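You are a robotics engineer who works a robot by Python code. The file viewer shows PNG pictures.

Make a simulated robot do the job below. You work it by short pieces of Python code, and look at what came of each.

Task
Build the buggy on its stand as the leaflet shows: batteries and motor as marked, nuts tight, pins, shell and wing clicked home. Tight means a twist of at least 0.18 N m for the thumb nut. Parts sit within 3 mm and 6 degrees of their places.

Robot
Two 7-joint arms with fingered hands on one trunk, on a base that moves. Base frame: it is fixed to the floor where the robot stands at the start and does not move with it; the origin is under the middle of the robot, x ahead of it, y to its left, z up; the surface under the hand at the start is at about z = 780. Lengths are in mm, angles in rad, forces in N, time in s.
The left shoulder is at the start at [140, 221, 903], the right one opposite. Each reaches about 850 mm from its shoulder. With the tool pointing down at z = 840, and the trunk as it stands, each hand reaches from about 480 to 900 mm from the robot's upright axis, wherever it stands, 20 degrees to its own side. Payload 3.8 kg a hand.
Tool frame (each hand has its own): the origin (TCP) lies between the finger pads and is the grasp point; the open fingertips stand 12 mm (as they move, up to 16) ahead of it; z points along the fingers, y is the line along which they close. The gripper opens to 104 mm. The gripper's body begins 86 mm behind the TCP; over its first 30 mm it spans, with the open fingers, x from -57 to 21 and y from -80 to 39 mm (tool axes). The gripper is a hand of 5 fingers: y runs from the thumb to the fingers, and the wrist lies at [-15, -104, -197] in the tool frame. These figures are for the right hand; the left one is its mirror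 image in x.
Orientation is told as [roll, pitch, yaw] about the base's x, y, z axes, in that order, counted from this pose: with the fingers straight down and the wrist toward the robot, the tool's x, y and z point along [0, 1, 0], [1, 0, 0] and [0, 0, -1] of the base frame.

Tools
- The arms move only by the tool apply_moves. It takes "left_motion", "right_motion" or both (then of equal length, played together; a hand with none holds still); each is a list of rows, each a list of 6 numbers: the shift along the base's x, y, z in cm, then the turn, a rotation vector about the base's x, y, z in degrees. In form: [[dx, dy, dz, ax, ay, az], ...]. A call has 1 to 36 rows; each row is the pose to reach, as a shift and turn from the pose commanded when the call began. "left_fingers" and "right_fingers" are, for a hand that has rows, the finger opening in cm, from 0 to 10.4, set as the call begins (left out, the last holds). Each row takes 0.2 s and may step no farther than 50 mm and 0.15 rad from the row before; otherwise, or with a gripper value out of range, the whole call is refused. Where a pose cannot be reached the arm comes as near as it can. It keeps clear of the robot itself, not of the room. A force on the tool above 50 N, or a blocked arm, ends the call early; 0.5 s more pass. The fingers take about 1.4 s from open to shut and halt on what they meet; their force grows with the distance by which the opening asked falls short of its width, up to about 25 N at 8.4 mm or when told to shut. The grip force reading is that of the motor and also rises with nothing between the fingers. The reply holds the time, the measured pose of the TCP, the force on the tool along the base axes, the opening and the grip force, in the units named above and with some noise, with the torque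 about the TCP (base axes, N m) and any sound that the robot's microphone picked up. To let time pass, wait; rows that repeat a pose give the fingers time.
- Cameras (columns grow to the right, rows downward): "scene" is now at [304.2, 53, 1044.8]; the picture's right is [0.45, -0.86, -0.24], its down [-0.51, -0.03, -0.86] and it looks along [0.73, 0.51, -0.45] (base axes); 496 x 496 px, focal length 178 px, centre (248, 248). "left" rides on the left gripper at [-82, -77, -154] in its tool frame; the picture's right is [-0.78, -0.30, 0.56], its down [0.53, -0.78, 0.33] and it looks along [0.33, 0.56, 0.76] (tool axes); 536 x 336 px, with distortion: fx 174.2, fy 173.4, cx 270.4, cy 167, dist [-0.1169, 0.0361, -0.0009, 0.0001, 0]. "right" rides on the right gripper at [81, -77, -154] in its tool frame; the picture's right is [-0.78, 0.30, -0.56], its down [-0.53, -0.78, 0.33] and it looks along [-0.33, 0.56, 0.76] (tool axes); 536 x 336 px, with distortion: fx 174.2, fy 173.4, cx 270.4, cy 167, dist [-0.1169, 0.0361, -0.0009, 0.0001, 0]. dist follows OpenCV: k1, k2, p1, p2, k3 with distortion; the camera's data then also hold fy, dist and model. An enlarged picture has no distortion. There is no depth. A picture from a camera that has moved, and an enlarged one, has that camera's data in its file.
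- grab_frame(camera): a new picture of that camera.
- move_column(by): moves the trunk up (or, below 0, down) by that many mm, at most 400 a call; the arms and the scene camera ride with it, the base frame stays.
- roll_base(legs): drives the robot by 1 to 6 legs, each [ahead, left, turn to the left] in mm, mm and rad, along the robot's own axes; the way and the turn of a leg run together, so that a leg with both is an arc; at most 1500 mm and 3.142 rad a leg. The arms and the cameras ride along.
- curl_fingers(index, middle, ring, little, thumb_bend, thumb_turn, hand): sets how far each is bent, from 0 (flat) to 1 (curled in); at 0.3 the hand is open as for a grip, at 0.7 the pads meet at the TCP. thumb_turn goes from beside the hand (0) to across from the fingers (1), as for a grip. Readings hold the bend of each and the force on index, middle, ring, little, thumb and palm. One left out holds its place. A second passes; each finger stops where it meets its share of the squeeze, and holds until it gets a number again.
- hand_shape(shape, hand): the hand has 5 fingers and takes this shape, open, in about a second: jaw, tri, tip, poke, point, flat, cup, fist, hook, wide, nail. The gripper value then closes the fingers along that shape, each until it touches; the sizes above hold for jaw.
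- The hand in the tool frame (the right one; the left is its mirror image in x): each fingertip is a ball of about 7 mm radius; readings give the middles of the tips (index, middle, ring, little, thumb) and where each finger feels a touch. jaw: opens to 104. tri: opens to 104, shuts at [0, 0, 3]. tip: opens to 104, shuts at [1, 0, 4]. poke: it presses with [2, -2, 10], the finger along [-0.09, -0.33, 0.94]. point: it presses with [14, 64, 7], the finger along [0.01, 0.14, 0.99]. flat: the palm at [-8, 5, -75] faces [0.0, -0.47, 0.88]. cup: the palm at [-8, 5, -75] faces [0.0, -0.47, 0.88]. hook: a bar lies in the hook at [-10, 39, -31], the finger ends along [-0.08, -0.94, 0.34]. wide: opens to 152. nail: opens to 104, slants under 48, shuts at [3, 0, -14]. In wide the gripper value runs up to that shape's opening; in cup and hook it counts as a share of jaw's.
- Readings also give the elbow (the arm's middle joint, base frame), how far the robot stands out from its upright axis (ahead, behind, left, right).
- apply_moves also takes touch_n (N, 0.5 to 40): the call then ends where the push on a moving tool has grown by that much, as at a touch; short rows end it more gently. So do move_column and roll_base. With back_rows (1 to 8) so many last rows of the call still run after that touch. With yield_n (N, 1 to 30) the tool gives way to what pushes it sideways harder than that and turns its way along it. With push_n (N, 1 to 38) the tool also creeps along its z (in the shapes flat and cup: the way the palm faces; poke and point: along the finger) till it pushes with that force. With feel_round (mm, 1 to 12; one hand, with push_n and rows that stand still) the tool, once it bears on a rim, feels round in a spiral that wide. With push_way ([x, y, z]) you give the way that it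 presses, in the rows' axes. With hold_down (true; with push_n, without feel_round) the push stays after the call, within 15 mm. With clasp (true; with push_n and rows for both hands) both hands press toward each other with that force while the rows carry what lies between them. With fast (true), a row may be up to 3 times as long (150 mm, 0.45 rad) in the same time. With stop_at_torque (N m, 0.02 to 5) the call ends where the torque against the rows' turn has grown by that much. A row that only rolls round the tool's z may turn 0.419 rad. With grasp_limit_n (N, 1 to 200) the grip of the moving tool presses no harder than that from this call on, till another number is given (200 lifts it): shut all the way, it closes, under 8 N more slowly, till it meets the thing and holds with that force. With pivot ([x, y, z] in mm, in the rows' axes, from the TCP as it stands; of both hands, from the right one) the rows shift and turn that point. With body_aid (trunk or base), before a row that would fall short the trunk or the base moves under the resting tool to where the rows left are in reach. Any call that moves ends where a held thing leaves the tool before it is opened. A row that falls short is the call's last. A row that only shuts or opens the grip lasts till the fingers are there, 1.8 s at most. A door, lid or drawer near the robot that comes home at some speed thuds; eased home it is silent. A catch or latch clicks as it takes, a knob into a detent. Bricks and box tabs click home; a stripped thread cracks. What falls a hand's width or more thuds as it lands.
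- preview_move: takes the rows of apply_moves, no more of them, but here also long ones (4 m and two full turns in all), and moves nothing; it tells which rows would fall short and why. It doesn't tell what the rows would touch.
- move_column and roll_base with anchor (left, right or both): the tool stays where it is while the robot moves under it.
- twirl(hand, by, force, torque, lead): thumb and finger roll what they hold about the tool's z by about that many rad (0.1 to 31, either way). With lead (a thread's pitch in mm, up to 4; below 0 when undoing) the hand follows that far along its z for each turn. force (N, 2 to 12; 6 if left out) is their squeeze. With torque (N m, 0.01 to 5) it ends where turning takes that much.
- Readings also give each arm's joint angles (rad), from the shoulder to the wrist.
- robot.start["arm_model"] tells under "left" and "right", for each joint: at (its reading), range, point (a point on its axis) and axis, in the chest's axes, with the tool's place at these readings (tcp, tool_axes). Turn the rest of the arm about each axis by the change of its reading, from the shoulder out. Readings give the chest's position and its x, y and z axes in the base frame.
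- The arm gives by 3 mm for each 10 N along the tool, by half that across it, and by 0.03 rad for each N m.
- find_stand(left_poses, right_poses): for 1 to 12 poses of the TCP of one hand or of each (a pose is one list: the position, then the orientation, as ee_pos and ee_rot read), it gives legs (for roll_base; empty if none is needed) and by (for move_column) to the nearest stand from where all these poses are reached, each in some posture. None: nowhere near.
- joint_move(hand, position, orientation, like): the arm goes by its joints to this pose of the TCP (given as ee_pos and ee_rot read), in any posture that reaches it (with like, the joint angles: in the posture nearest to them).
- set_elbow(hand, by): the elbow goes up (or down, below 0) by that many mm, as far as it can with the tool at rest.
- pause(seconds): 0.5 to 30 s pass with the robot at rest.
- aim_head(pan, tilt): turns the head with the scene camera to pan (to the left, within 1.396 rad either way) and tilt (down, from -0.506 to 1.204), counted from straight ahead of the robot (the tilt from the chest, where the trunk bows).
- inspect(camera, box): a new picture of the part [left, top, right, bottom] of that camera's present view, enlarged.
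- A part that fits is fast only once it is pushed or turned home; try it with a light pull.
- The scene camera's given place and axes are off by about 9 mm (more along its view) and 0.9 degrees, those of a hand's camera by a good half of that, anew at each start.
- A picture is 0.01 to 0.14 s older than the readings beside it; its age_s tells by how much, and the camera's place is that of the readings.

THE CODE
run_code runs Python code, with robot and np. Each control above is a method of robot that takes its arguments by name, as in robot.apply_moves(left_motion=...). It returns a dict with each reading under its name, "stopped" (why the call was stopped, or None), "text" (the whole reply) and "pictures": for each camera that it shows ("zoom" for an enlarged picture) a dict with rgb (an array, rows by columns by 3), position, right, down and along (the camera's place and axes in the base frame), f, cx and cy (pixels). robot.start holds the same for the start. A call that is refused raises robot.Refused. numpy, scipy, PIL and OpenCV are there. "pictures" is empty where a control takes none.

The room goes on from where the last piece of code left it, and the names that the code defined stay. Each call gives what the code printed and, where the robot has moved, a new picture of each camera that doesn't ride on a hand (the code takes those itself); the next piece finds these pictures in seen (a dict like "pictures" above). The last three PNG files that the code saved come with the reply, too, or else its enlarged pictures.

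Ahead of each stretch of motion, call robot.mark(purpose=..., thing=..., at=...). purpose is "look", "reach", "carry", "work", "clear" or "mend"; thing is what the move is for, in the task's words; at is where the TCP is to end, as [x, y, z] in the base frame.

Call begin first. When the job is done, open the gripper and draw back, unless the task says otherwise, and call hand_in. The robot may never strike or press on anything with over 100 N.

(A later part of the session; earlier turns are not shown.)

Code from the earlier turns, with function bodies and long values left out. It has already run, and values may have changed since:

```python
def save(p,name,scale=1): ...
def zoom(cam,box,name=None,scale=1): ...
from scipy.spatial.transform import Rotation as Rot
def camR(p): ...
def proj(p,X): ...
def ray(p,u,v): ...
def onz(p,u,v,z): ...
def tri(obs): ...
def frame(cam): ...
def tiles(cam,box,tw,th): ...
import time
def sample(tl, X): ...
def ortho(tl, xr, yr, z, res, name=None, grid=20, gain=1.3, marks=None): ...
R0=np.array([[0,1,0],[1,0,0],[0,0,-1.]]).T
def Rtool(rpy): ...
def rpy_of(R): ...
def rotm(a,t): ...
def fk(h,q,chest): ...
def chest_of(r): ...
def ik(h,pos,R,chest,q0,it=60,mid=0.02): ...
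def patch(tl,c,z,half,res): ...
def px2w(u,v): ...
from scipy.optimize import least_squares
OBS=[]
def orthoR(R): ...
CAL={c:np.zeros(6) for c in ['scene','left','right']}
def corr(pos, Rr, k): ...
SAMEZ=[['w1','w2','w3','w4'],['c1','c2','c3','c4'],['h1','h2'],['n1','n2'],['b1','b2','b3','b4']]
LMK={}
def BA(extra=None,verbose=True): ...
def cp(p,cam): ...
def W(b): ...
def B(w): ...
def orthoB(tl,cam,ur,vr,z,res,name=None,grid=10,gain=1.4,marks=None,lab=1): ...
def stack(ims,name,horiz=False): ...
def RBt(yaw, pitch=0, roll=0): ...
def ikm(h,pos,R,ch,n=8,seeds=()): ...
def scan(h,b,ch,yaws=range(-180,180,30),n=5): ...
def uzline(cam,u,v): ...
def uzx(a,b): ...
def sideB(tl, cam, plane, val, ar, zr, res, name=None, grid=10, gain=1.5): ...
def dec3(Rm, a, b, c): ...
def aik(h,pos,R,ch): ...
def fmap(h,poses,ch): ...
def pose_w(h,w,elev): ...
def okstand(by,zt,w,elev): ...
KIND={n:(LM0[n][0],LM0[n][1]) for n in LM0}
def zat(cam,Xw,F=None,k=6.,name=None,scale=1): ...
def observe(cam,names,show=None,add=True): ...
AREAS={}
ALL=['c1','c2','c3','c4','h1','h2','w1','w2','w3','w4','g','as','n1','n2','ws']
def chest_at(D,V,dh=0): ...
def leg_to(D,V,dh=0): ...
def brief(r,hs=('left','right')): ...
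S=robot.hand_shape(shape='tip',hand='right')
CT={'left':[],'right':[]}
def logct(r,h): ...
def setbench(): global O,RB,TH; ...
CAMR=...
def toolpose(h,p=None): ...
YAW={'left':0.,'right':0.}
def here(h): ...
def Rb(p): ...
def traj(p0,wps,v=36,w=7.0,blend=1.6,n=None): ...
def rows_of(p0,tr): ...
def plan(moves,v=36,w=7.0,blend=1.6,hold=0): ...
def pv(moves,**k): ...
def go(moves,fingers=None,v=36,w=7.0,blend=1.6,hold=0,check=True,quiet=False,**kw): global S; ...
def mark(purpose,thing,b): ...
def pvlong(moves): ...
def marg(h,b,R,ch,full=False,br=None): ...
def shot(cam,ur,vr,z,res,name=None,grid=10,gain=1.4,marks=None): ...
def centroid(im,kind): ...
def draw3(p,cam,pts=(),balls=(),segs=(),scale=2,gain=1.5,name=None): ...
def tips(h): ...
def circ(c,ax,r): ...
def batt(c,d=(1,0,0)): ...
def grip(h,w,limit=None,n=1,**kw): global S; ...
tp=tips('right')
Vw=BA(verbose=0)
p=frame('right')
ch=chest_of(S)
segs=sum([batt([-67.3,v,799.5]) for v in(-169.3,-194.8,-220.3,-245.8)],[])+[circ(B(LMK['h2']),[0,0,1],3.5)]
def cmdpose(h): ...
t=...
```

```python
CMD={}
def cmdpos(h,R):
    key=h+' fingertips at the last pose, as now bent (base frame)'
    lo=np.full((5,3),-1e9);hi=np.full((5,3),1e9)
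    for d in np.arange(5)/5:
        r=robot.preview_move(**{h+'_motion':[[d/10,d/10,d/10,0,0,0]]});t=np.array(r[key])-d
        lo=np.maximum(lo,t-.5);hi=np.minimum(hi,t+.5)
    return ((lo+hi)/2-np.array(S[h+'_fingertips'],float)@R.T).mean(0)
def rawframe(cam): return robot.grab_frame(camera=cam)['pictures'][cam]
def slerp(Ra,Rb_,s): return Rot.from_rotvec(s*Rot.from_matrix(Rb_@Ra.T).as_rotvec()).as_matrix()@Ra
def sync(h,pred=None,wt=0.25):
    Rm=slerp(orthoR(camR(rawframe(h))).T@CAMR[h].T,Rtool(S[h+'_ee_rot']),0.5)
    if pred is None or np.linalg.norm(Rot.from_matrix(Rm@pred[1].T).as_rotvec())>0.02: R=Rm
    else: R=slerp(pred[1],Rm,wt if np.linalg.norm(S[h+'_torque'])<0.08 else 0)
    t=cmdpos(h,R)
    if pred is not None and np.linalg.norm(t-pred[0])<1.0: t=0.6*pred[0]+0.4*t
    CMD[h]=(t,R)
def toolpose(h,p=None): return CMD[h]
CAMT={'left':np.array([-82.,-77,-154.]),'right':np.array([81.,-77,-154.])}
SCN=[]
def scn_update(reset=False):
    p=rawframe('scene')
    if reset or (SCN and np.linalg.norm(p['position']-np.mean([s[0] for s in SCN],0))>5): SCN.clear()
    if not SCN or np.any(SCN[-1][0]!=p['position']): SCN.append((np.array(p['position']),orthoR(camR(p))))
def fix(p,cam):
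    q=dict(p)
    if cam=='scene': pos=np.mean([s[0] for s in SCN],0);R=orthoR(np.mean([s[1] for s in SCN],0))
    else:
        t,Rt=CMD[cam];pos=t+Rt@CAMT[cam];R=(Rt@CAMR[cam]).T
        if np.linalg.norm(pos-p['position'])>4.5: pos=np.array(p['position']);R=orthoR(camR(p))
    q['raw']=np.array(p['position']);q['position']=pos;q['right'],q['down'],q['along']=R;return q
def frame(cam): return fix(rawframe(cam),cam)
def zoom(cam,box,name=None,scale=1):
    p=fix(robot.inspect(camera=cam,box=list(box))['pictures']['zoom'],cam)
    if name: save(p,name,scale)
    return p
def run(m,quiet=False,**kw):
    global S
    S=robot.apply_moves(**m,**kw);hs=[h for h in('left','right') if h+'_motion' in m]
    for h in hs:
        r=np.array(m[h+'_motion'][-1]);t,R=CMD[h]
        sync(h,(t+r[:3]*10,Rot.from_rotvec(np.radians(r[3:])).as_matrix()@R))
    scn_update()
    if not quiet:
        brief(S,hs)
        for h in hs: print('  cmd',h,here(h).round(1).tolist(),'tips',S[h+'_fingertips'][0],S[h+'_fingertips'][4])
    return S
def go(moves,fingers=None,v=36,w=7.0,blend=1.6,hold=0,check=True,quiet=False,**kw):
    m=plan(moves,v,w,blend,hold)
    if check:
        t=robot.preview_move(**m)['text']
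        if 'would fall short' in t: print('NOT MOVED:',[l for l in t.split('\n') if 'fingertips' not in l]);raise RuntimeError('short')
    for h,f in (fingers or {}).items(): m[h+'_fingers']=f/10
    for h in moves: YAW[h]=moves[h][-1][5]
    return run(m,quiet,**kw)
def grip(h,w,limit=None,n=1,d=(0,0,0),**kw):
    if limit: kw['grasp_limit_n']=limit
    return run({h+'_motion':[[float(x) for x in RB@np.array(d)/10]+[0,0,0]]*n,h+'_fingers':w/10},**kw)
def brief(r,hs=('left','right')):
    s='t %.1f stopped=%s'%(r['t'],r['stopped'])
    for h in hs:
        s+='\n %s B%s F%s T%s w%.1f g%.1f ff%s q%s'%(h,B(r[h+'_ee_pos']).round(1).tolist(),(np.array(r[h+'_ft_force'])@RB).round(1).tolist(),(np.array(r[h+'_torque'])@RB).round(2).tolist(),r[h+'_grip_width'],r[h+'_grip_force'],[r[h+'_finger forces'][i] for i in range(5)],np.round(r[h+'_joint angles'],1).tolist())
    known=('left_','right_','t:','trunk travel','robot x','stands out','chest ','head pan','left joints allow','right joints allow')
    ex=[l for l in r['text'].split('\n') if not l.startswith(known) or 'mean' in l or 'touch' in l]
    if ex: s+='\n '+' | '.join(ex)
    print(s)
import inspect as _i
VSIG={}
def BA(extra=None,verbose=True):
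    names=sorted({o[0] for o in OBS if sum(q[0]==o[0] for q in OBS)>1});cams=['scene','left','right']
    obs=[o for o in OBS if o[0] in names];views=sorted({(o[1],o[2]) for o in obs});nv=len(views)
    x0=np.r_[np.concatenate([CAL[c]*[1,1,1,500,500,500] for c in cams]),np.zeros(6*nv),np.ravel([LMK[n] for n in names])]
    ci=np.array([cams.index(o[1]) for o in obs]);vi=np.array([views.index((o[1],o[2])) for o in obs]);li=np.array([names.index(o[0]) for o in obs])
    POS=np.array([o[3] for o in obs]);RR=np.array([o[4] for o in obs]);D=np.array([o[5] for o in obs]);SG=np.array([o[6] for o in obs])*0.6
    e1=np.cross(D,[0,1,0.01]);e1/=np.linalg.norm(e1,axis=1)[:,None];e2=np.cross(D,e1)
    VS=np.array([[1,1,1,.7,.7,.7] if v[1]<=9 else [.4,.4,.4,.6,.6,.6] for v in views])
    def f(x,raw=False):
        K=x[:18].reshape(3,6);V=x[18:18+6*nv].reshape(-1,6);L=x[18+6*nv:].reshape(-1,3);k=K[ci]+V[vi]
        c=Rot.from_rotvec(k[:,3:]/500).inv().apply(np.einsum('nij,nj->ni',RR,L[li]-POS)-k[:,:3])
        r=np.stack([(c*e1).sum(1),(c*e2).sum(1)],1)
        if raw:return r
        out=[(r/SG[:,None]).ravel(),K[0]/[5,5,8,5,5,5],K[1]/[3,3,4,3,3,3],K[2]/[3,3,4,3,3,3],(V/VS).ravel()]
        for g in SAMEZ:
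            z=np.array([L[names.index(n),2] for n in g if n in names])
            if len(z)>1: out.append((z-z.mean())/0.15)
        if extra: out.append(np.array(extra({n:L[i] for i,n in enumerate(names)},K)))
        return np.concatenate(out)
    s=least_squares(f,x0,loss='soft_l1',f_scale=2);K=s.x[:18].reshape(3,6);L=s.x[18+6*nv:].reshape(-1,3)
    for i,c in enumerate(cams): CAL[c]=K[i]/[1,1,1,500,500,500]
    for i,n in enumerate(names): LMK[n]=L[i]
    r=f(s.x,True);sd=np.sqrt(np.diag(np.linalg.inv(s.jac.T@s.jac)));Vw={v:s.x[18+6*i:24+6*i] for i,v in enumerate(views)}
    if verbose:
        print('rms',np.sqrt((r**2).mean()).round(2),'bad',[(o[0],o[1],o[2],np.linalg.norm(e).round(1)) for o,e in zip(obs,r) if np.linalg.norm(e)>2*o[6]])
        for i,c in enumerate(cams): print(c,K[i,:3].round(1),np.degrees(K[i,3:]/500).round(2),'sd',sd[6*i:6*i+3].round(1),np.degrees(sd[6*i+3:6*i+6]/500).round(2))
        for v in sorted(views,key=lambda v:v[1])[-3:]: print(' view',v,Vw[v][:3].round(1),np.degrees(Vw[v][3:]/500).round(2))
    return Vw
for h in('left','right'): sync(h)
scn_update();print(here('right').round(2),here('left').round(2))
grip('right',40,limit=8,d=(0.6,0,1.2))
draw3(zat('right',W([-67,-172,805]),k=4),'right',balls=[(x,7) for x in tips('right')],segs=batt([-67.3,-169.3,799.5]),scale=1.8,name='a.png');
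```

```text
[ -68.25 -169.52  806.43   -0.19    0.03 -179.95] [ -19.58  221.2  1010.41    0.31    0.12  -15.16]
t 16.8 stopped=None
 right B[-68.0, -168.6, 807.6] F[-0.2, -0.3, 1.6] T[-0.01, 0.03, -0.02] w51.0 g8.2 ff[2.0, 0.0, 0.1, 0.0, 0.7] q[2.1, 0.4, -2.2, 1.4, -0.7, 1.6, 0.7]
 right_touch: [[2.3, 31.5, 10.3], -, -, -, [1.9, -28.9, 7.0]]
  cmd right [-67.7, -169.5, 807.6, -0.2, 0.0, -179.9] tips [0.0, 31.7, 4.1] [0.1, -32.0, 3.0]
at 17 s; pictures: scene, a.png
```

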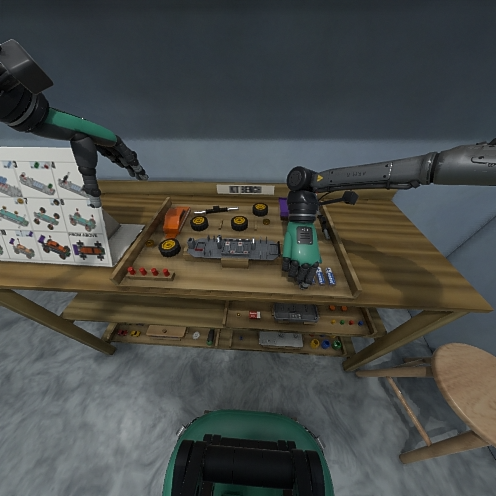

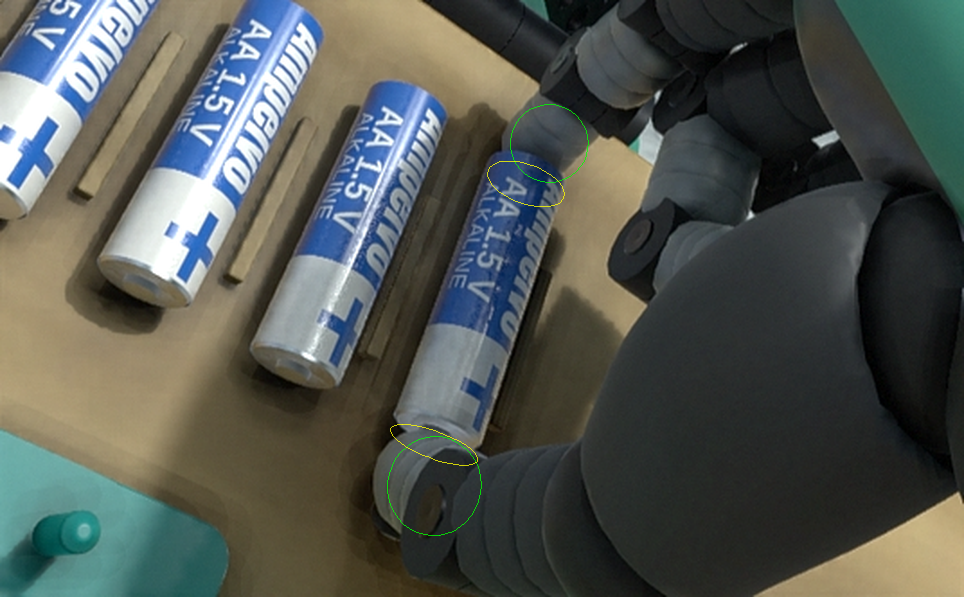

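```python
mark('carry','battery',[-2,9,845])
p=here('right');run({'right_motion':[[0,0,0.05,0,0,0],[0,0,0.15,0,0,0],[0,0,0.5,0,0,0],[0,0,1.2,0,0,0],[0,0,2.0,0,0,0]],'right_fingers':0},grasp_limit_n=8)
def toolB(h,x): t,R=CMD[h];return B(t+R@np.array(x,float))
c=toolB('right',[0,0,8]);print(c)
draw3(zat('right',W(c),k=4),'right',balls=[(x,7) for x in tips('right')],segs=batt(c),scale=1.8,name='a.png');
```

```text
t 18.2 stopped=None
 right B[-67.0, -170.8, 827.2] F[0.1, 0.5, -0.2] T[0.02, 0.01, 0.01] w45.2 g7.7 ff[7.9, 0.0, 0.0, 0.0, 7.9] q[2.1, 0.4, -2.2, 1.4, -0.7, 1.7, 0.8]
 right_touch: [[-0.7, 25.3, 4.3], -, -, -, [-0.6, -24.5, 3.2]]
  cmd right [-67.8, -169.6, 827.5, -0.2, 0.0, -179.9] tips [0.1, 30.5, 4.0] [-0.3, -31.5, 2.7]
[ -67.75888708 -169.57335026  819.46169215]
at 18 s; pictures: scene, a.png
```

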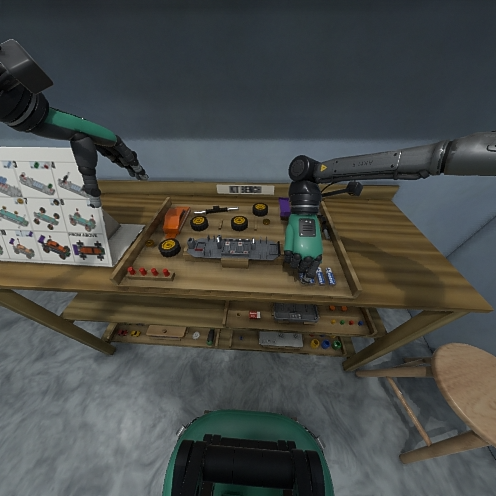

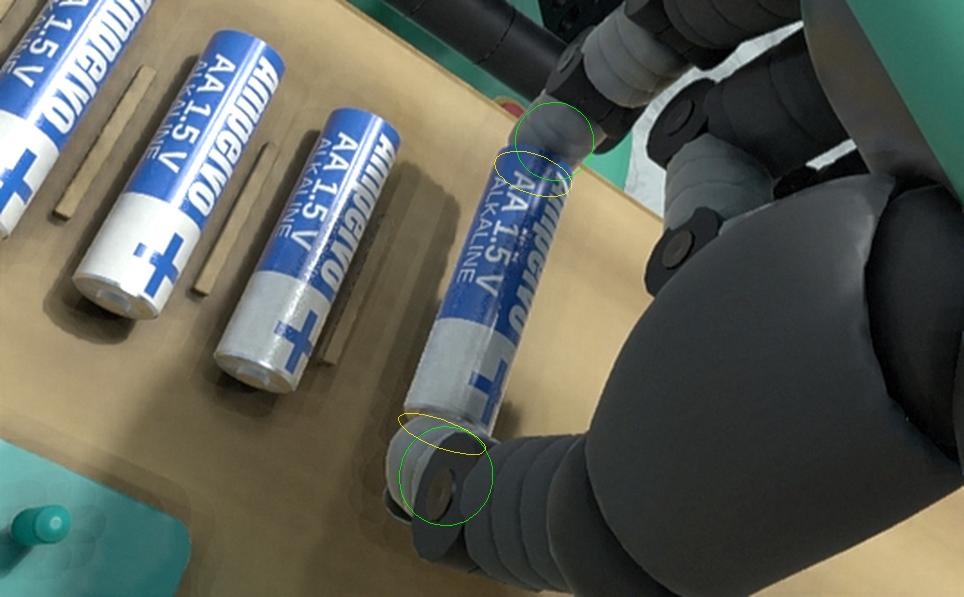

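```python
go({'right':[[-62,-160,880,0,0,-150],[-25,-80,900,0,0,-50],[-2,0,893,0,0,-5],[-2,9,868,0,0,0]]},w=7.5)
stack([observe('right',ALL),observe('left',ALL)],'c.png')
BA();setbench();print(O,np.degrees(TH),here('right').round(1))
for n in LMK: print(n,B(LMK[n]).round(1),end='; ')
c=toolB('right',[0,0.8,7]);print(c)
a=draw3(zat('right',W(c-[0,0,12]),k=3.5),'right',balls=[(x,7) for x in tips('right')],segs=batt(c),scale=1.5)
b=draw3(zat('left',W(c),k=6),'left',balls=[(x,7) for x in tips('right')],segs=batt(c),scale=1.5)
stack([a,b],'a.png')
stack([shot(cam,[-40,40],[-60,60],835.5,5) for cam in('left','right')],'b.png',True);
```

```text
t 23.8 stopped=None
 right B[-2.0, 8.5, 867.9] F[-0.0, 0.3, 0.2] T[0.0, -0.03, 0.0] w45.2 g7.9 ff[7.9, 0.0, 0.1, 0.0, 7.8] q[2.3, 0.2, -2.0, 1.7, -1.9, 1.2, -1.5]
 right_touch: [[-0.4, 25.1, 4.3], -, -, -, [-0.5, -24.9, 2.8]]
  cmd right [-1.9, 9.1, 867.9, 0.1, 0.1, -0.0] tips [0.1, 30.5, 4.0] [-0.3, -31.5, 2.7]
rms 0.07 bad []
scene [ 8.   5.7 -1.6] [ 0.19 -0.29 -0.46] sd [1.1 1.7 1.3] [0.09 0.12 0.08]
left [-5.3 -1.   0.9] [ 0.39 -0.03  0.31] sd [1.4 1.  1.6] [0.09 0.1  0.1 ]
right [-1.5 -0.6 -5.5] [ 0.16 -0.12 -0.25] sd [1.2 0.9 1.5] [0.11 0.07 0.1 ]
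 view ('right', 9) [-0.2 -0.   0.2] [ 0.03 -0.03 -0.03]
 view ('right', 10) [0.3 0.  0.1] [-0.08 -0.02  0.08]
 view ('left', 11) [0.2 0.2 0. ] [-0.02  0.05 -0.02]
[545.89078809 281.23515418  -3.38319329] 10.728720367654295 [ -1.8   8.8 868.7   0.1   0.1  -0. ]
as [ 28.5  50.  843. ]; b1 [ -48.7 -167.8  805.8]; b2 [ -48.7 -193.3  805.8]; b3 [ -48.6 -218.8  805.8]; b4 [ -48.7 -244.3  805.8]; c1 [ 17.   27.1 825.5]; c2 [-17.    9.  825.5]; c3 [ 17.   -9.  825.5]; c4 [-17.  -27.1 825.5]; g [  11.2 -155.9  808.3]; h1 [ 117.4 -212.9  796.9]; h2 [  23.4 -215.1  796.8]; n1 [154.2 -86.7 804.9]; n2 [ 29.2 272.8 804.9]; w1 [  8.5 199.4 819.3]; w2 [126.5 140.7 819.3]; w3 [133.5   4.9 819.3]; w4 [219.3 -64.3 819.3]; ws [ -2.  124.  851.1]; [ -0.98489035   8.81300835 861.7339336 ]
at 24 s; pictures: scene, c.png, a.png, b.png
```

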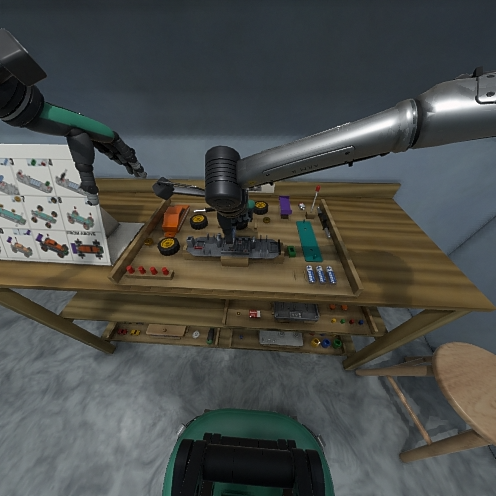

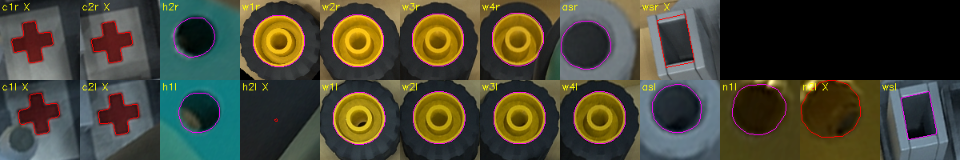

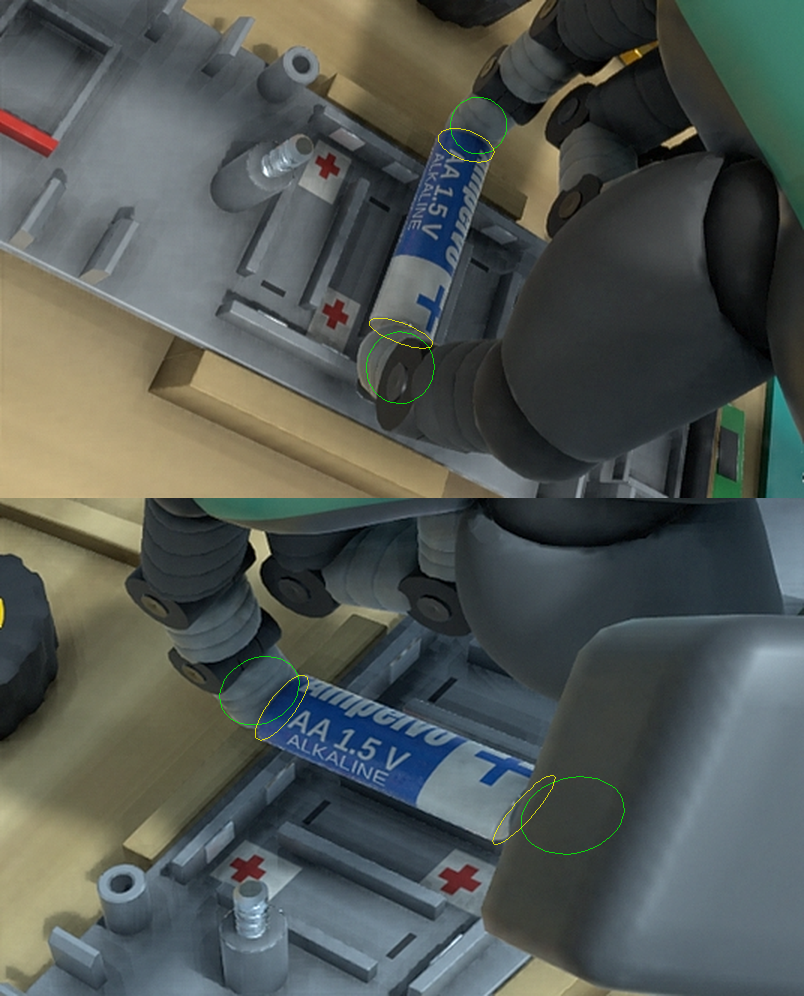

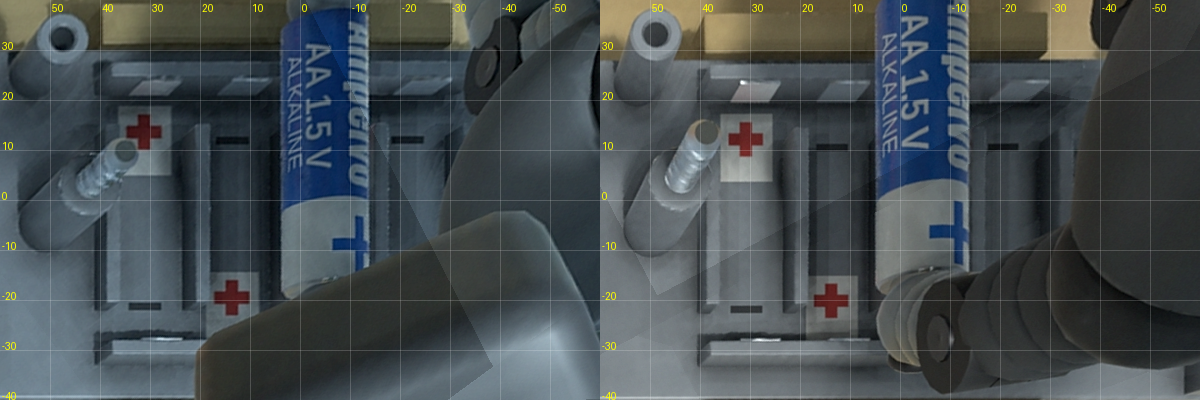

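```python
go({'right':[[-2.5,9.0,851,0,0,0]]},v=12,quiet=True)
go({'right':[[-2.5,9.0,842,0,0,0]]},v=2,blend=0.5,touch_n=2)
c=toolB('right',[0,0.8,7]);print(c)
a=draw3(zat('right',W(c),k=4.5),'right',balls=[(x,7) for x in tips('right')],segs=batt(c),scale=1.5,name='a.png')
b=draw3(zat('scene',W(c),k=7),'scene',segs=batt(c),scale=1.2,name='b.png')
```

```text
t 26.1 stopped=stopped in row 4 (right hand): the force on the tool changed by as much as was asked; the commanded pose now lies on the row's line, as far along as the tool got
 right B[-2.3, 9.7, 848.2] F[0.3, 0.1, 0.2] T[0.02, -0.01, -0.01] w45.3 g8.0 ff[8.3, 0.0, 0.1, 0.1, 7.9] q[2.3, 0.2, -2.0, 1.7, -1.9, 1.1, -1.5]
 right_touch: [[-0.1, 24.3, 4.0], -, -, -, [-0.6, -26.0, 2.7]] | stopped in row 4 (right hand): the force on the tool changed by as much as was asked; the commanded pose now lies on the row's line, as far along as the tool got
  cmd right [-2.3, 9.3, 847.3, 0.1, 0.0, -0.1] tips [0.1, 30.5, 4.0] [-0.3, -31.5, 2.7]
[ -1.50176768   9.27915419 840.27800185]
at 26 s; pictures: scene, a.png, b.png
```

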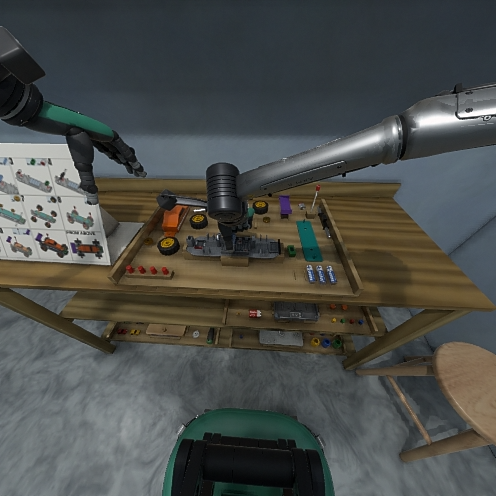

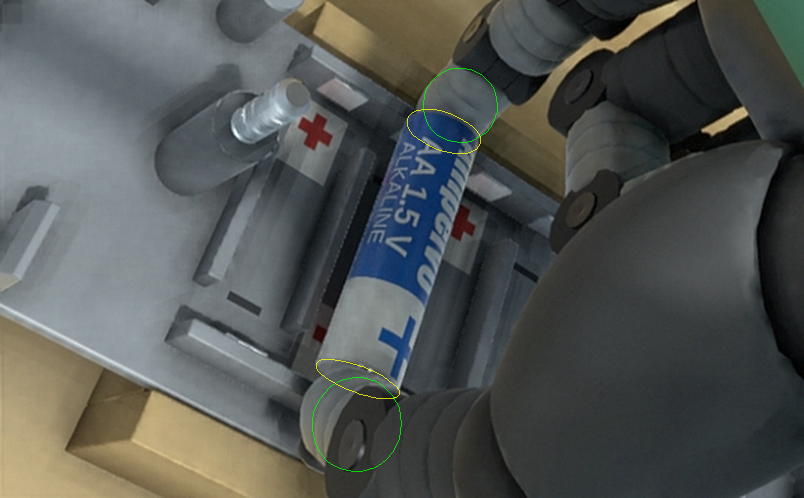

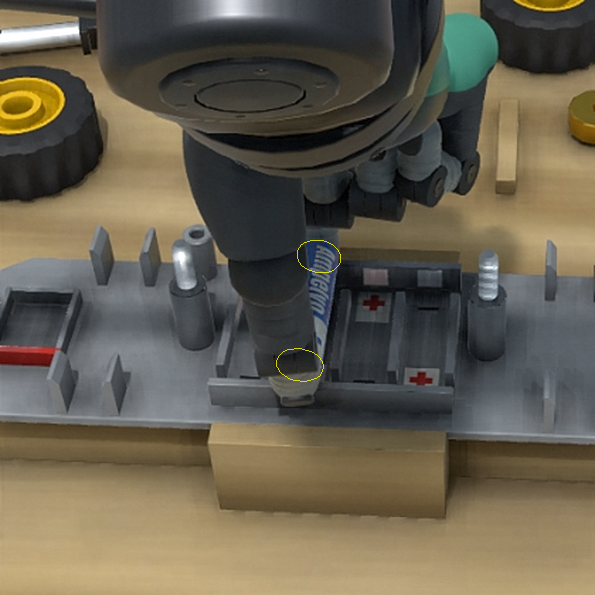

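```python
mark('clear','battery',[-2,9,870])
grip('right',56,d=(0,0,0.5))
a=draw3(zat('right',W([-2,9,835]),k=4.5),'right',segs=batt([-1.8,9,832.7]),scale=1.5,name='a.png')
```

```text
t 28.0 stopped=None
 right B[-2.6, 9.8, 848.2] F[0.7, 0.6, 0.0] T[0.0, 0.0, 0.02] w55.7 g0.1 ff[0.0, 0.0, 0.0, 0.0, 0.0] q[2.3, 0.2, -2.0, 1.7, -1.9, 1.1, -1.5]
  cmd right [-2.4, 9.2, 847.8, 0.1, 0.0, -0.0] tips [-0.4, 34.9, 4.3] [0.1, -35.6, 3.0]
at 28 s; pictures: scene, a.png
```

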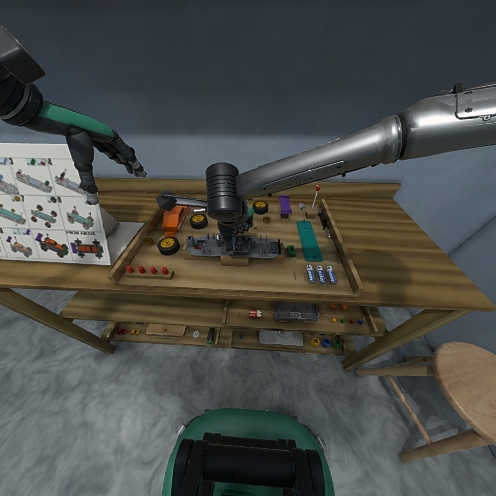

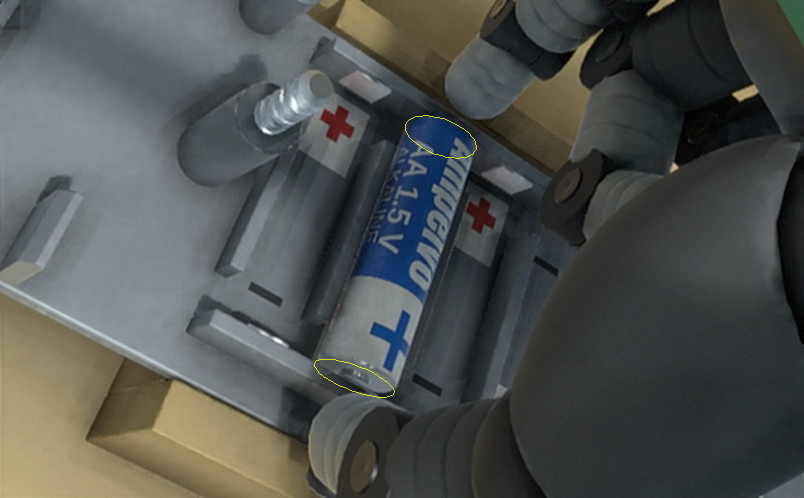

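```python
def on_tool_plane(h,p,cam,u,v,ax,val):
    pc=cp(p,cam);t,R=CMD[h];o=R.T@(pc['position']-t);d=R.T@ray(pc,u,v);return o+d*(val-o[ax])/d[ax]
p=zat('right',W([-2,9,835]),k=4.5)
for uv in[(566,183),(610,52),(540,205)]: print(on_tool_plane('right',p,'right',uv[0]/1.5,uv[1]/1.5,0,-1).round(1))
p=zat('scene',W([-1.5,9.3,840.3]),k=7)
for uv,y in[((328,228),5),((378,220),5),((425,205),5)]: print([on_tool_plane('right',p,'scene',uv[0]/1.2,uv[1]/1.2,1,y).round(1) for y in(-5,0,5,10)])
```

```text
[ -1.    3.5 -29.6]
[ -1.   28.1 -31.8]
[ -1.    0.9 -24.3]
[array([ -9.,  -5., -32.]), array([ -8.2,   0. , -27.6]), array([ -7.3,   5. , -23.2]), array([ -6.4,  10. , -18.8])]
[array([-24. ,  -5. , -35.8]), array([-23.4,   0. , -31.4]), array([-22.7,   5. , -27. ]), array([-22.1,  10. , -22.7])]
[array([-37.9,  -5. , -42.1]), array([-37.5,   0. , -37.8]), array([-37. ,   5. , -33.6]), array([-36.6,  10. , -29.3])]
at 28 s; pictures: 534_zoom.png, 536_zoom.png
```

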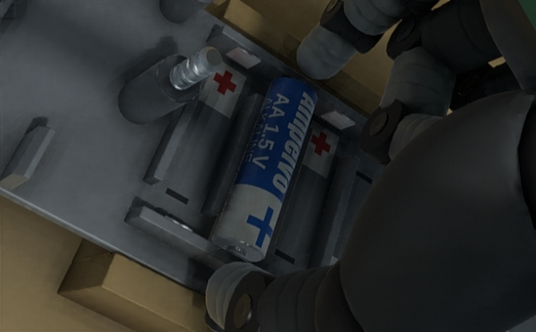

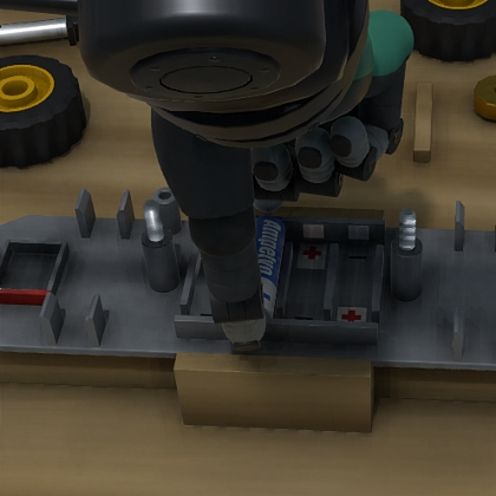

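```python
EXTRA=lambda L,K:[(L['h2'][2]-795.7)/0.4]
BA(EXTRA);setbench();print(O,np.degrees(TH),here('right').round(1));AREAS.update(c1=19,c2=19,c3=19,c4=19)
for n in LMK: print(n,B(LMK[n]).round(1),end='; ')
mark('reach','battery',[-67,-195,807])
go({'right':[[-2.4,9,893,0,0,0],[-25,-80,900,0,0,-50],[-62,-180,880,0,0,-155],[-67.8,-194.8,845,0,0,-180],[-67.8,-194.8,818,0,0,-180]]},fingers={'right':62},w=7.5)
segs=sum([batt([-67.3,v,799.5]) for v in(-194.8,-220.3,-245.8)],[])+[circ(B(LMK['h2']),[0,0,1],3.5)]
draw3(zat('right',W([-55,-205,803]),k=3),'right',balls=[(x,7) for x in tips('right')],segs=segs,scale=1.6,name='a.png');
```

```text
rms 0.07 bad []
scene [ 7.8  4.1 -2.4] [ 0.2  -0.29 -0.46] sd [1.1 0.9 1.1] [0.09 0.12 0.08]
left [-6.2 -1.7 -0.5] [ 0.4  -0.03  0.31] sd [1.1 0.8 1. ] [0.09 0.1  0.1 ]
right [-0.4 -1.2 -7. ] [ 0.17 -0.12 -0.25] sd [0.6 0.7 0.8] [0.11 0.07 0.1 ]
 view ('right', 9) [-0.2 -0.1  0.2] [ 0.03 -0.03 -0.03]
 view ('right', 10) [0.4 0.  0.1] [-0.08 -0.01  0.09]
 view ('left', 11) [0.2 0.2 0. ] [-0.01  0.05 -0.02]
[545.88398673 281.1455902   -1.27307797] 10.725395984361661 [ -2.4   9.3 845.7   0.1   0.   -0. ]
as [ 28.5  49.9 842.9]; b1 [ -48.7 -167.7  805.8]; b2 [ -48.6 -193.2  805.8]; b3 [ -48.6 -218.6  805.8]; b4 [ -48.6 -244.1  805.8]; c1 [ 17.   27.1 825.5]; c2 [-17.    9.  825.5]; c3 [ 17.   -9.  825.5]; c4 [-17.  -27.  825.5]; g [  11.2 -155.8  808.3]; h1 [ 117.3 -212.8  796.9]; h2 [  23.4 -214.9  796.9]; n1 [154.1 -86.7 805. ]; n2 [ 29.1 272.6 805. ]; w1 [  8.5 199.3 819.4]; w2 [126.5 140.6 819.4]; w3 [133.4   4.9 819.3]; w4 [219.2 -64.2 819.3]; ws [ -2.  123.9 851.1]; t 34.1 stopped=None
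 right B[-68.9, -195.8, 817.7] F[0.8, 0.8, -0.1] T[0.0, 0.01, 0.01] w61.9 g0.2 ff[0.1, 0.0, 0.0, 0.1, 0.1] q[2.2, 0.4, -2.2, 1.4, -0.7, 1.7, 0.7]
  cmd right [-67.8, -195.1, 818.0, 0.0, -0.0, -180.0] tips [0.2, 37.9, 4.0] [-0.6, -39.4, 3.0]
at 34 s; pictures: scene, a.png
```

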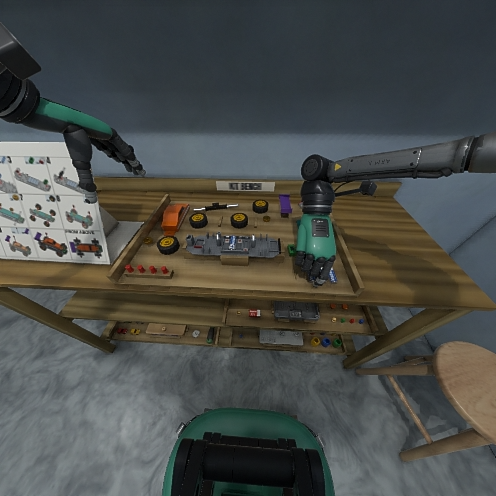

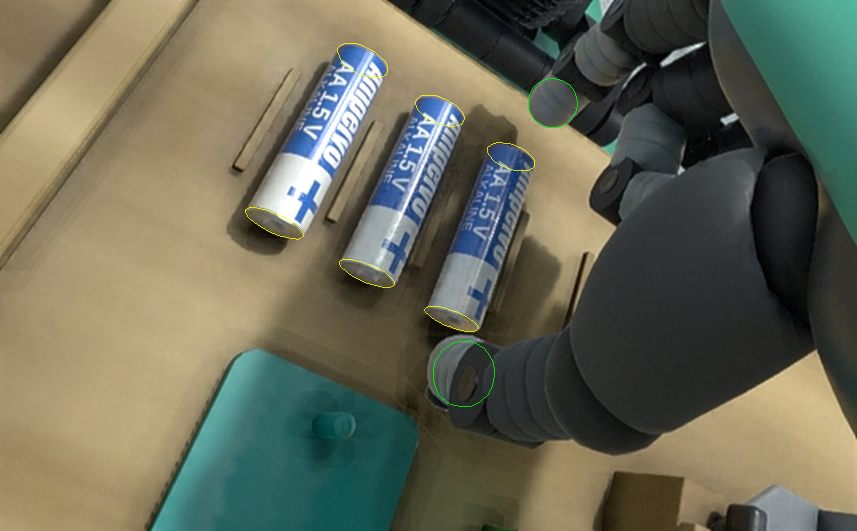

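```python
go({'right':[[-67.6,-194.8,807.0,0,0,-180]]},v=8,blend=1,quiet=True)
grip('right',0,limit=8,n=2)
assert S['right_finger forces'][4]>3
mark('carry','battery',[-2,-27,845])
go({'right':[[-67.6,-194.8,835,0,0,-180],[-62,-180,880,0,0,-150],[-25,-100,900,0,0,-45],[-2.5,-30,893,0,0,-3],[-2.5,-27,860,0,0,0]]},w=7.5)
c=toolB('right',[0,0.6,7.5]);print(c)
a=draw3(zat('right',W(c-[0,0,8]),k=4),'right',balls=[(x,7) for x in tips('right')],segs=batt(c)+batt([-1.8,9,832.7]),scale=1.5,name='a.png')
b=draw3(zat('scene',W(c),k=7),'scene',segs=batt(c)+batt([-1.8,9,832.7]),scale=1.2,name='b.png')
```

```text
t 36.7 stopped=None
 right B[-67.8, -195.6, 806.5] F[-0.4, -0.2, 0.4] T[-0.03, -0.07, -0.02] w43.5 g7.8 ff[7.9, 0.0, 0.0, 0.0, 7.8] q[2.2, 0.4, -2.2, 1.4, -0.7, 1.6, 0.7]
 left_mean force: [-0.06, -0.03, -0.13] | right_mean force: [-0.17, 0.12, 0.06] | right_touch: [[0.4, 23.2, 3.3], -, -, -, [-0.3, -26.9, 3.5]]
  cmd right [-67.6, -194.9, 807.0, -0.0, -0.0, -180.0] tips [0.0, 27.5, 4.0] [0.4, -32.1, 3.2]
t 42.6 stopped=None
 right B[-3.7, -27.1, 859.2] F[-0.7, -0.4, -0.1] T[0.01, -0.0, 0.02] w43.5 g8.3 ff[7.4, 0.1, 0.1, 0.0, 7.2] q[2.3, 0.3, -2.0, 1.8, -1.9, 1.1, -1.5]
 right_touch: [[0.6, 23.4, 4.4], -, -, -, [2.3, -27.7, 4.8]]
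  cmd right [-2.3, -26.8, 860.0, -0.1, 0.0, 0.1] tips [0.0, 27.5, 4.0] [1.1, -33.7, 2.6]
[ -1.75121522 -26.83810376 852.50126618]
at 43 s; pictures: scene, a.png, b.png
```

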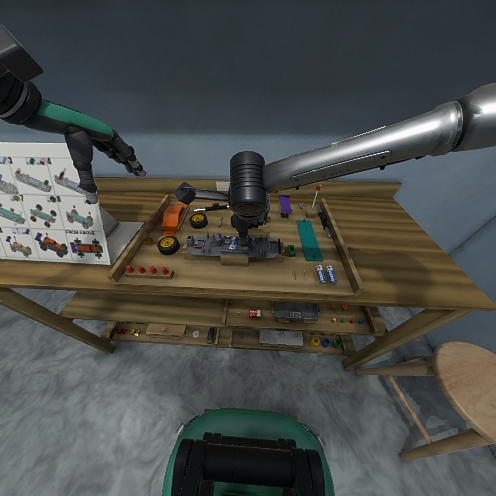

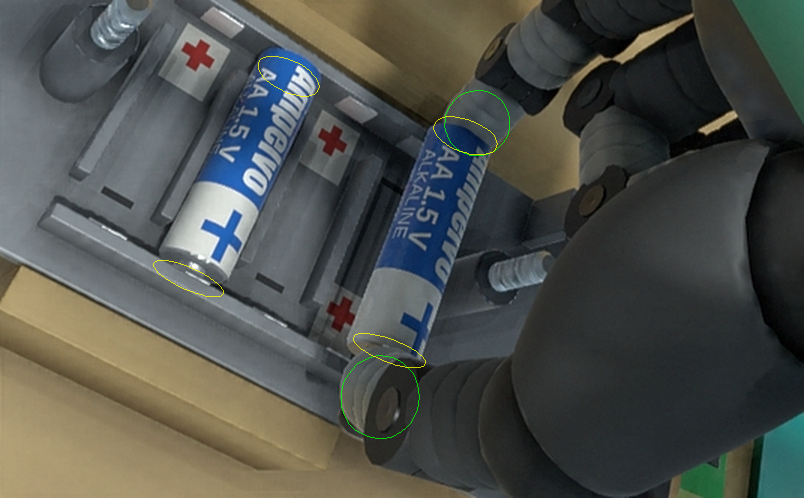

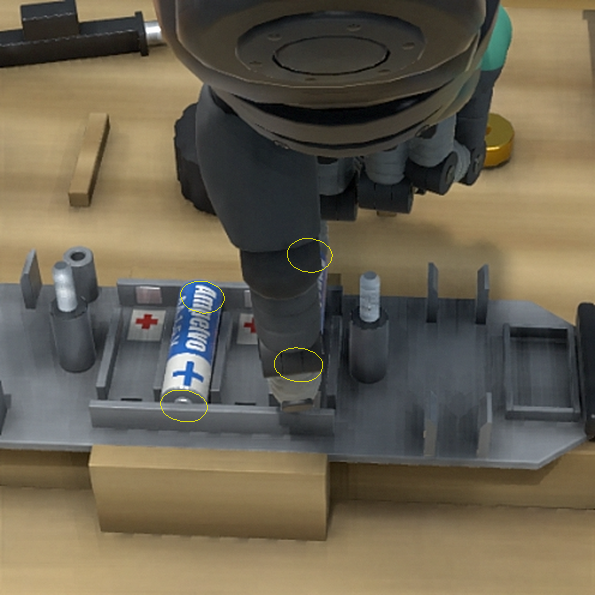

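```python
def box(u,v,z): return [W([[u[0],v[0],z],[u[1],v[0],z],[u[1],v[1],z],[u[0],v[1],z],[u[0],v[0],z]])]
BAY=box((24.7,27.3),(-38,38),835.5)+box((-30.8,-28.2),(-38,38),835.5)
CR=[LMK[k] for k in('c1','c2','c3','c4')]
c=toolB('right',[0.5,-1.3,7.5]);print(c)
a=draw3(zat('right',W(c-[0,-8,12]),k=5),'right',pts=CR,segs=batt(c)+BAY,scale=2,name='a.png')
```

```text
[ -3.65180656 -26.34035629 852.50118347]
at 43 s; pictures: a.png
```

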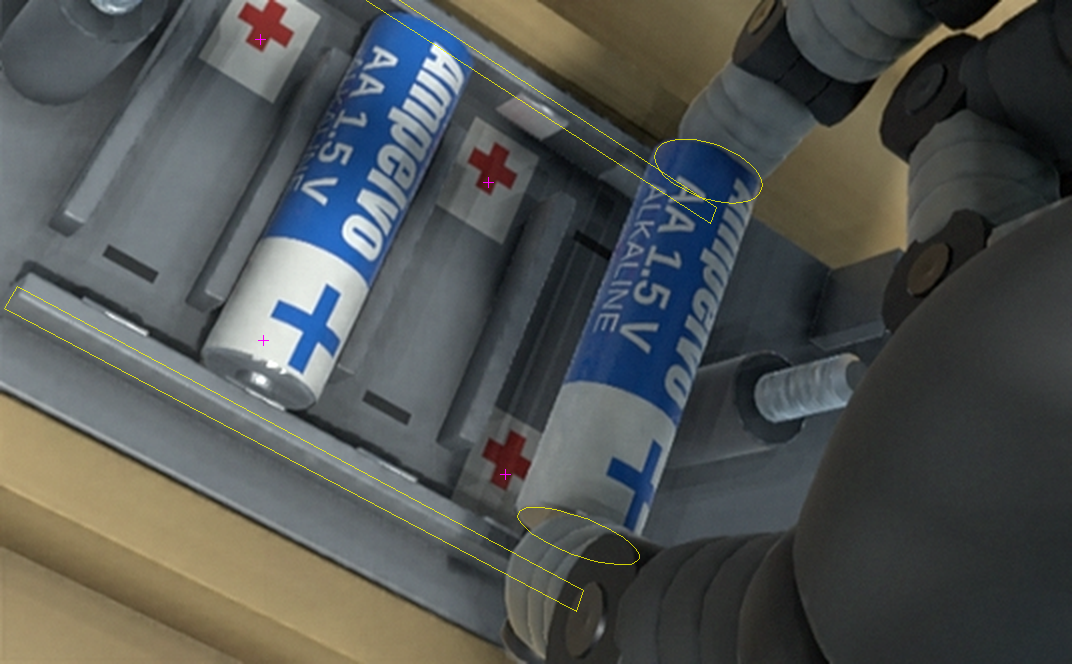

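```python
def offs(cam,names):
    F=frame(cam);out={}
    for n in names:
        kind,half=KIND[n];c=LMK[n];p=zat(cam,c,F)
        if p is None: continue
        res=50/half;im,X=patch([cp(p,cam)],c,c[2],half,res);yx,mm=centroid(im,kind)
        if yx is None or mm[0].any() or mm[-1].any() or mm[:,0].any() or mm[:,-1].any() or abs(mm.sum()/res**2/AREAS.get(n,1)-1)>0.3: continue
        out[n]=(np.array([half-(yx[0]+.5)/res,half-(yx[1]+.5)/res,0])@RB)[:2].round(1).tolist()
    print(cam,out);return out
for cam in('right','left','scene'): offs(cam,ALL)
p=rawframe('right');print(B(p['position'])-B(frame('right')['position']),len(SCN))
```

```text
right {'h2': [1.1, 0.8], 'w1': [3.2, 1.7], 'w2': [3.9, 0.9], 'w3': [2.8, -0.2], 'w4': [2.6, -0.6], 'ws': [2.9, 1.0]}
left {'w1': [0.5, 0.3], 'w2': [0.5, 0.4], 'w3': [0.4, 0.3], 'w4': [0.4, 0.3], 'as': [0.4, 0.1], 'n1': [0.4, 0.4], 'ws': [0.5, 0.1]}
scene {'c4': [-2.0, 1.6], 'h1': [0.9, -0.0], 'h2': [0.7, -0.1], 'w1': [1.0, 0.8], 'w2': [1.3, 0.8], 'g': [0.6, 0.1], 'as': [0.9, 0.5], 'n2': [1.2, 0.9], 'ws': [1.1, 0.7]}
[ 0.02633465 -0.51932375 -0.50769809] 7
at 43 s; pictures: 626_zoom.png, 627_zoom.png, 628_zoom.png
```

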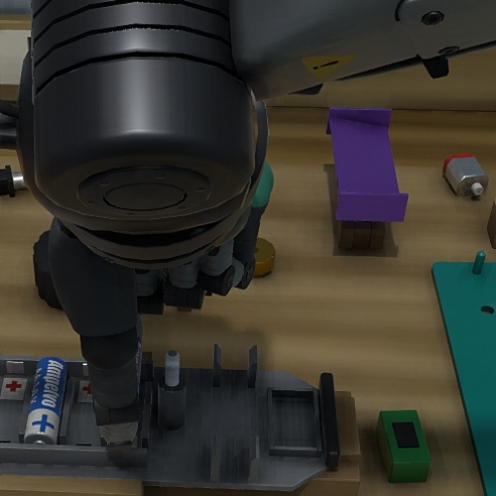

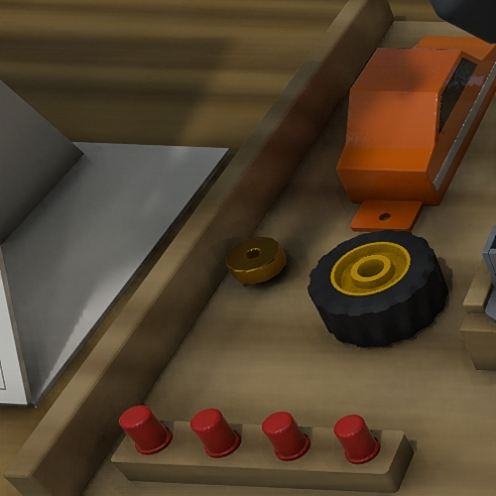

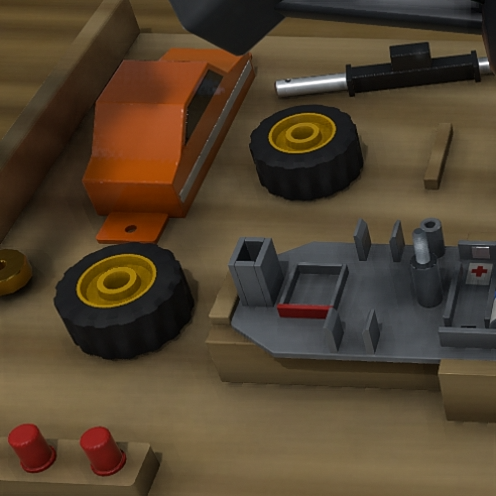

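```python
go({'right':[[2.0,-27.2,851,0,0,0]]},v=6,blend=1)
c=toolB('right',[0.5,-1.3,7.5]);print(c)
a=draw3(zat('right',W(c-[0,-5,6]),k=5),'right',pts=CR,segs=batt(c)+BAY,scale=1.7,name='a.png')
```

```text
t 43.6 stopped=None
 right B[-0.2, -27.2, 851.1] F[0.6, -0.7, 0.3] T[0.04, 0.03, 0.01] w43.5 g7.8 ff[7.4, 0.1, 0.1, 0.0, 7.1] q[2.3, 0.3, -2.0, 1.8, -1.9, 1.1, -1.5]
 right_touch: [[0.0, 22.6, 4.1], -, -, -, [0.5, -27.3, 4.3]]
  cmd right [2.1, -27.1, 851.0, -0.1, 0.0, 0.0] tips [0.0, 27.5, 4.0] [1.1, -33.7, 2.6]
[  0.77026602 -26.64467188 843.50434957]
at 44 s; pictures: scene, a.png
```

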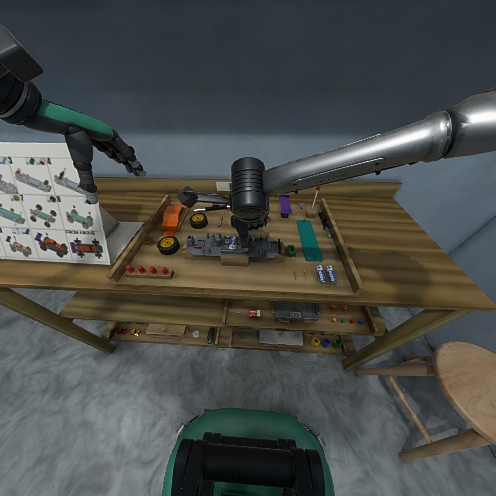

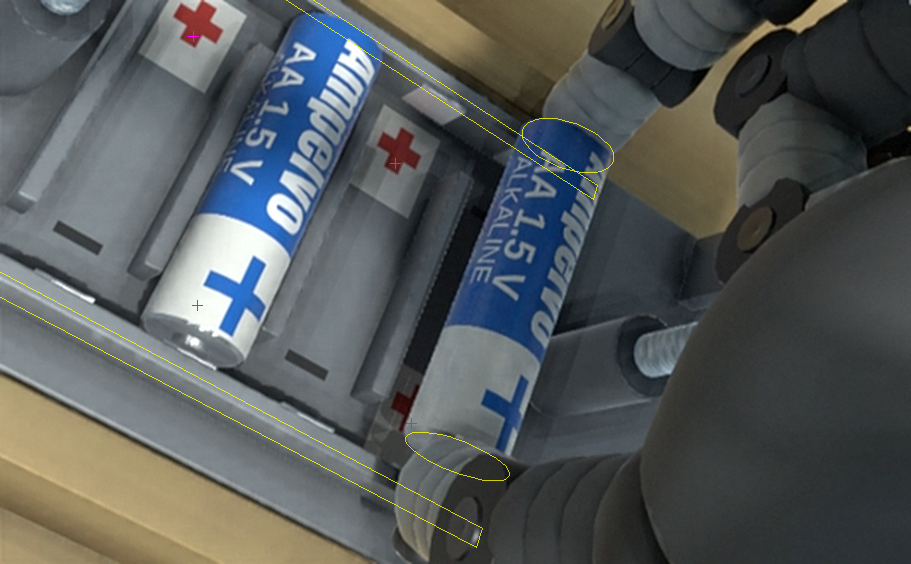

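```python
go({'right':[[2.3,-27.1,841,0,0,0]]},v=2,blend=0.5,touch_n=2)
print(toolB('right',[0.5,-1.3,7.5]))
assert here('right')[2]<847.5
mark('clear','battery',[2,-27,870])
grip('right',56,d=(0,0,0.5))
a=draw3(zat('right',W([-2,-18,835]),k=4.5),'right',segs=batt([0,-27,832.7]),scale=1.5,name='a.png')
```

```text
t 44.8 stopped=stopped in row 4 (right hand): the force on the tool changed by as much as was asked; the commanded pose now lies on the row's line, as far along as the tool got
 right B[1.6, -28.2, 848.3] F[-0.5, -0.3, 0.4] T[0.01, -0.02, -0.02] w43.7 g8.0 ff[7.7, 0.1, 0.0, 0.0, 7.4] q[2.3, 0.3, -2.0, 1.8, -1.9, 1.1, -1.5]
 right_touch: [[0.6, 23.4, 3.5], -, -, -, [0.7, -26.8, 3.2]] | stopped in row 4 (right hand): the force on the tool changed by as much as was asked; the commanded pose now lies on the row's line, as far along as the tool got
  cmd right [2.0, -27.1, 848.4, -0.1, 0.0, 0.0] tips [0.0, 27.2, 3.4] [-0.4, -33.6, 2.2]
[  0.74128625 -26.57565828 840.91065782]
Traceback (most recent call last):
  File "code44", line 4, in <module>
    assert here('right')[2]<847.5
           ^^^^^^^^^^^^^^^^^^^^^^
AssertionError
at 45 s; pictures: scene
```

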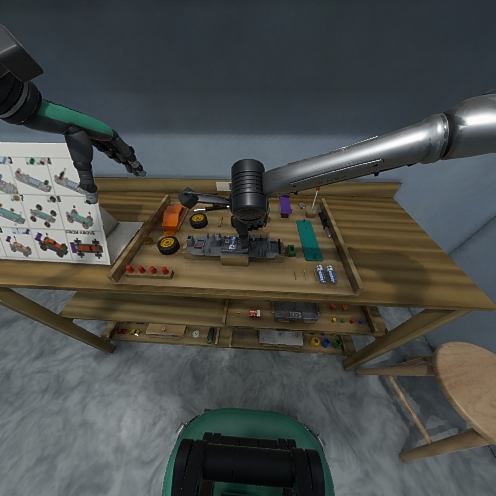

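```python
c=toolB('right',[0,-1.3,7.5])
a=draw3(zat('right',W(c),k=6),'right',pts=CR,segs=batt(c),scale=1.5)
b=draw3(zat('left',W(c),k=7),'left',pts=CR,segs=batt(c),scale=1.5)
stack([a,b],'a.png')
b=draw3(zat('scene',W(c),k=10),'scene',segs=batt(c),scale=1.2,name='b.png')
```

```text
at 45 s; pictures: a.png, b.png
```

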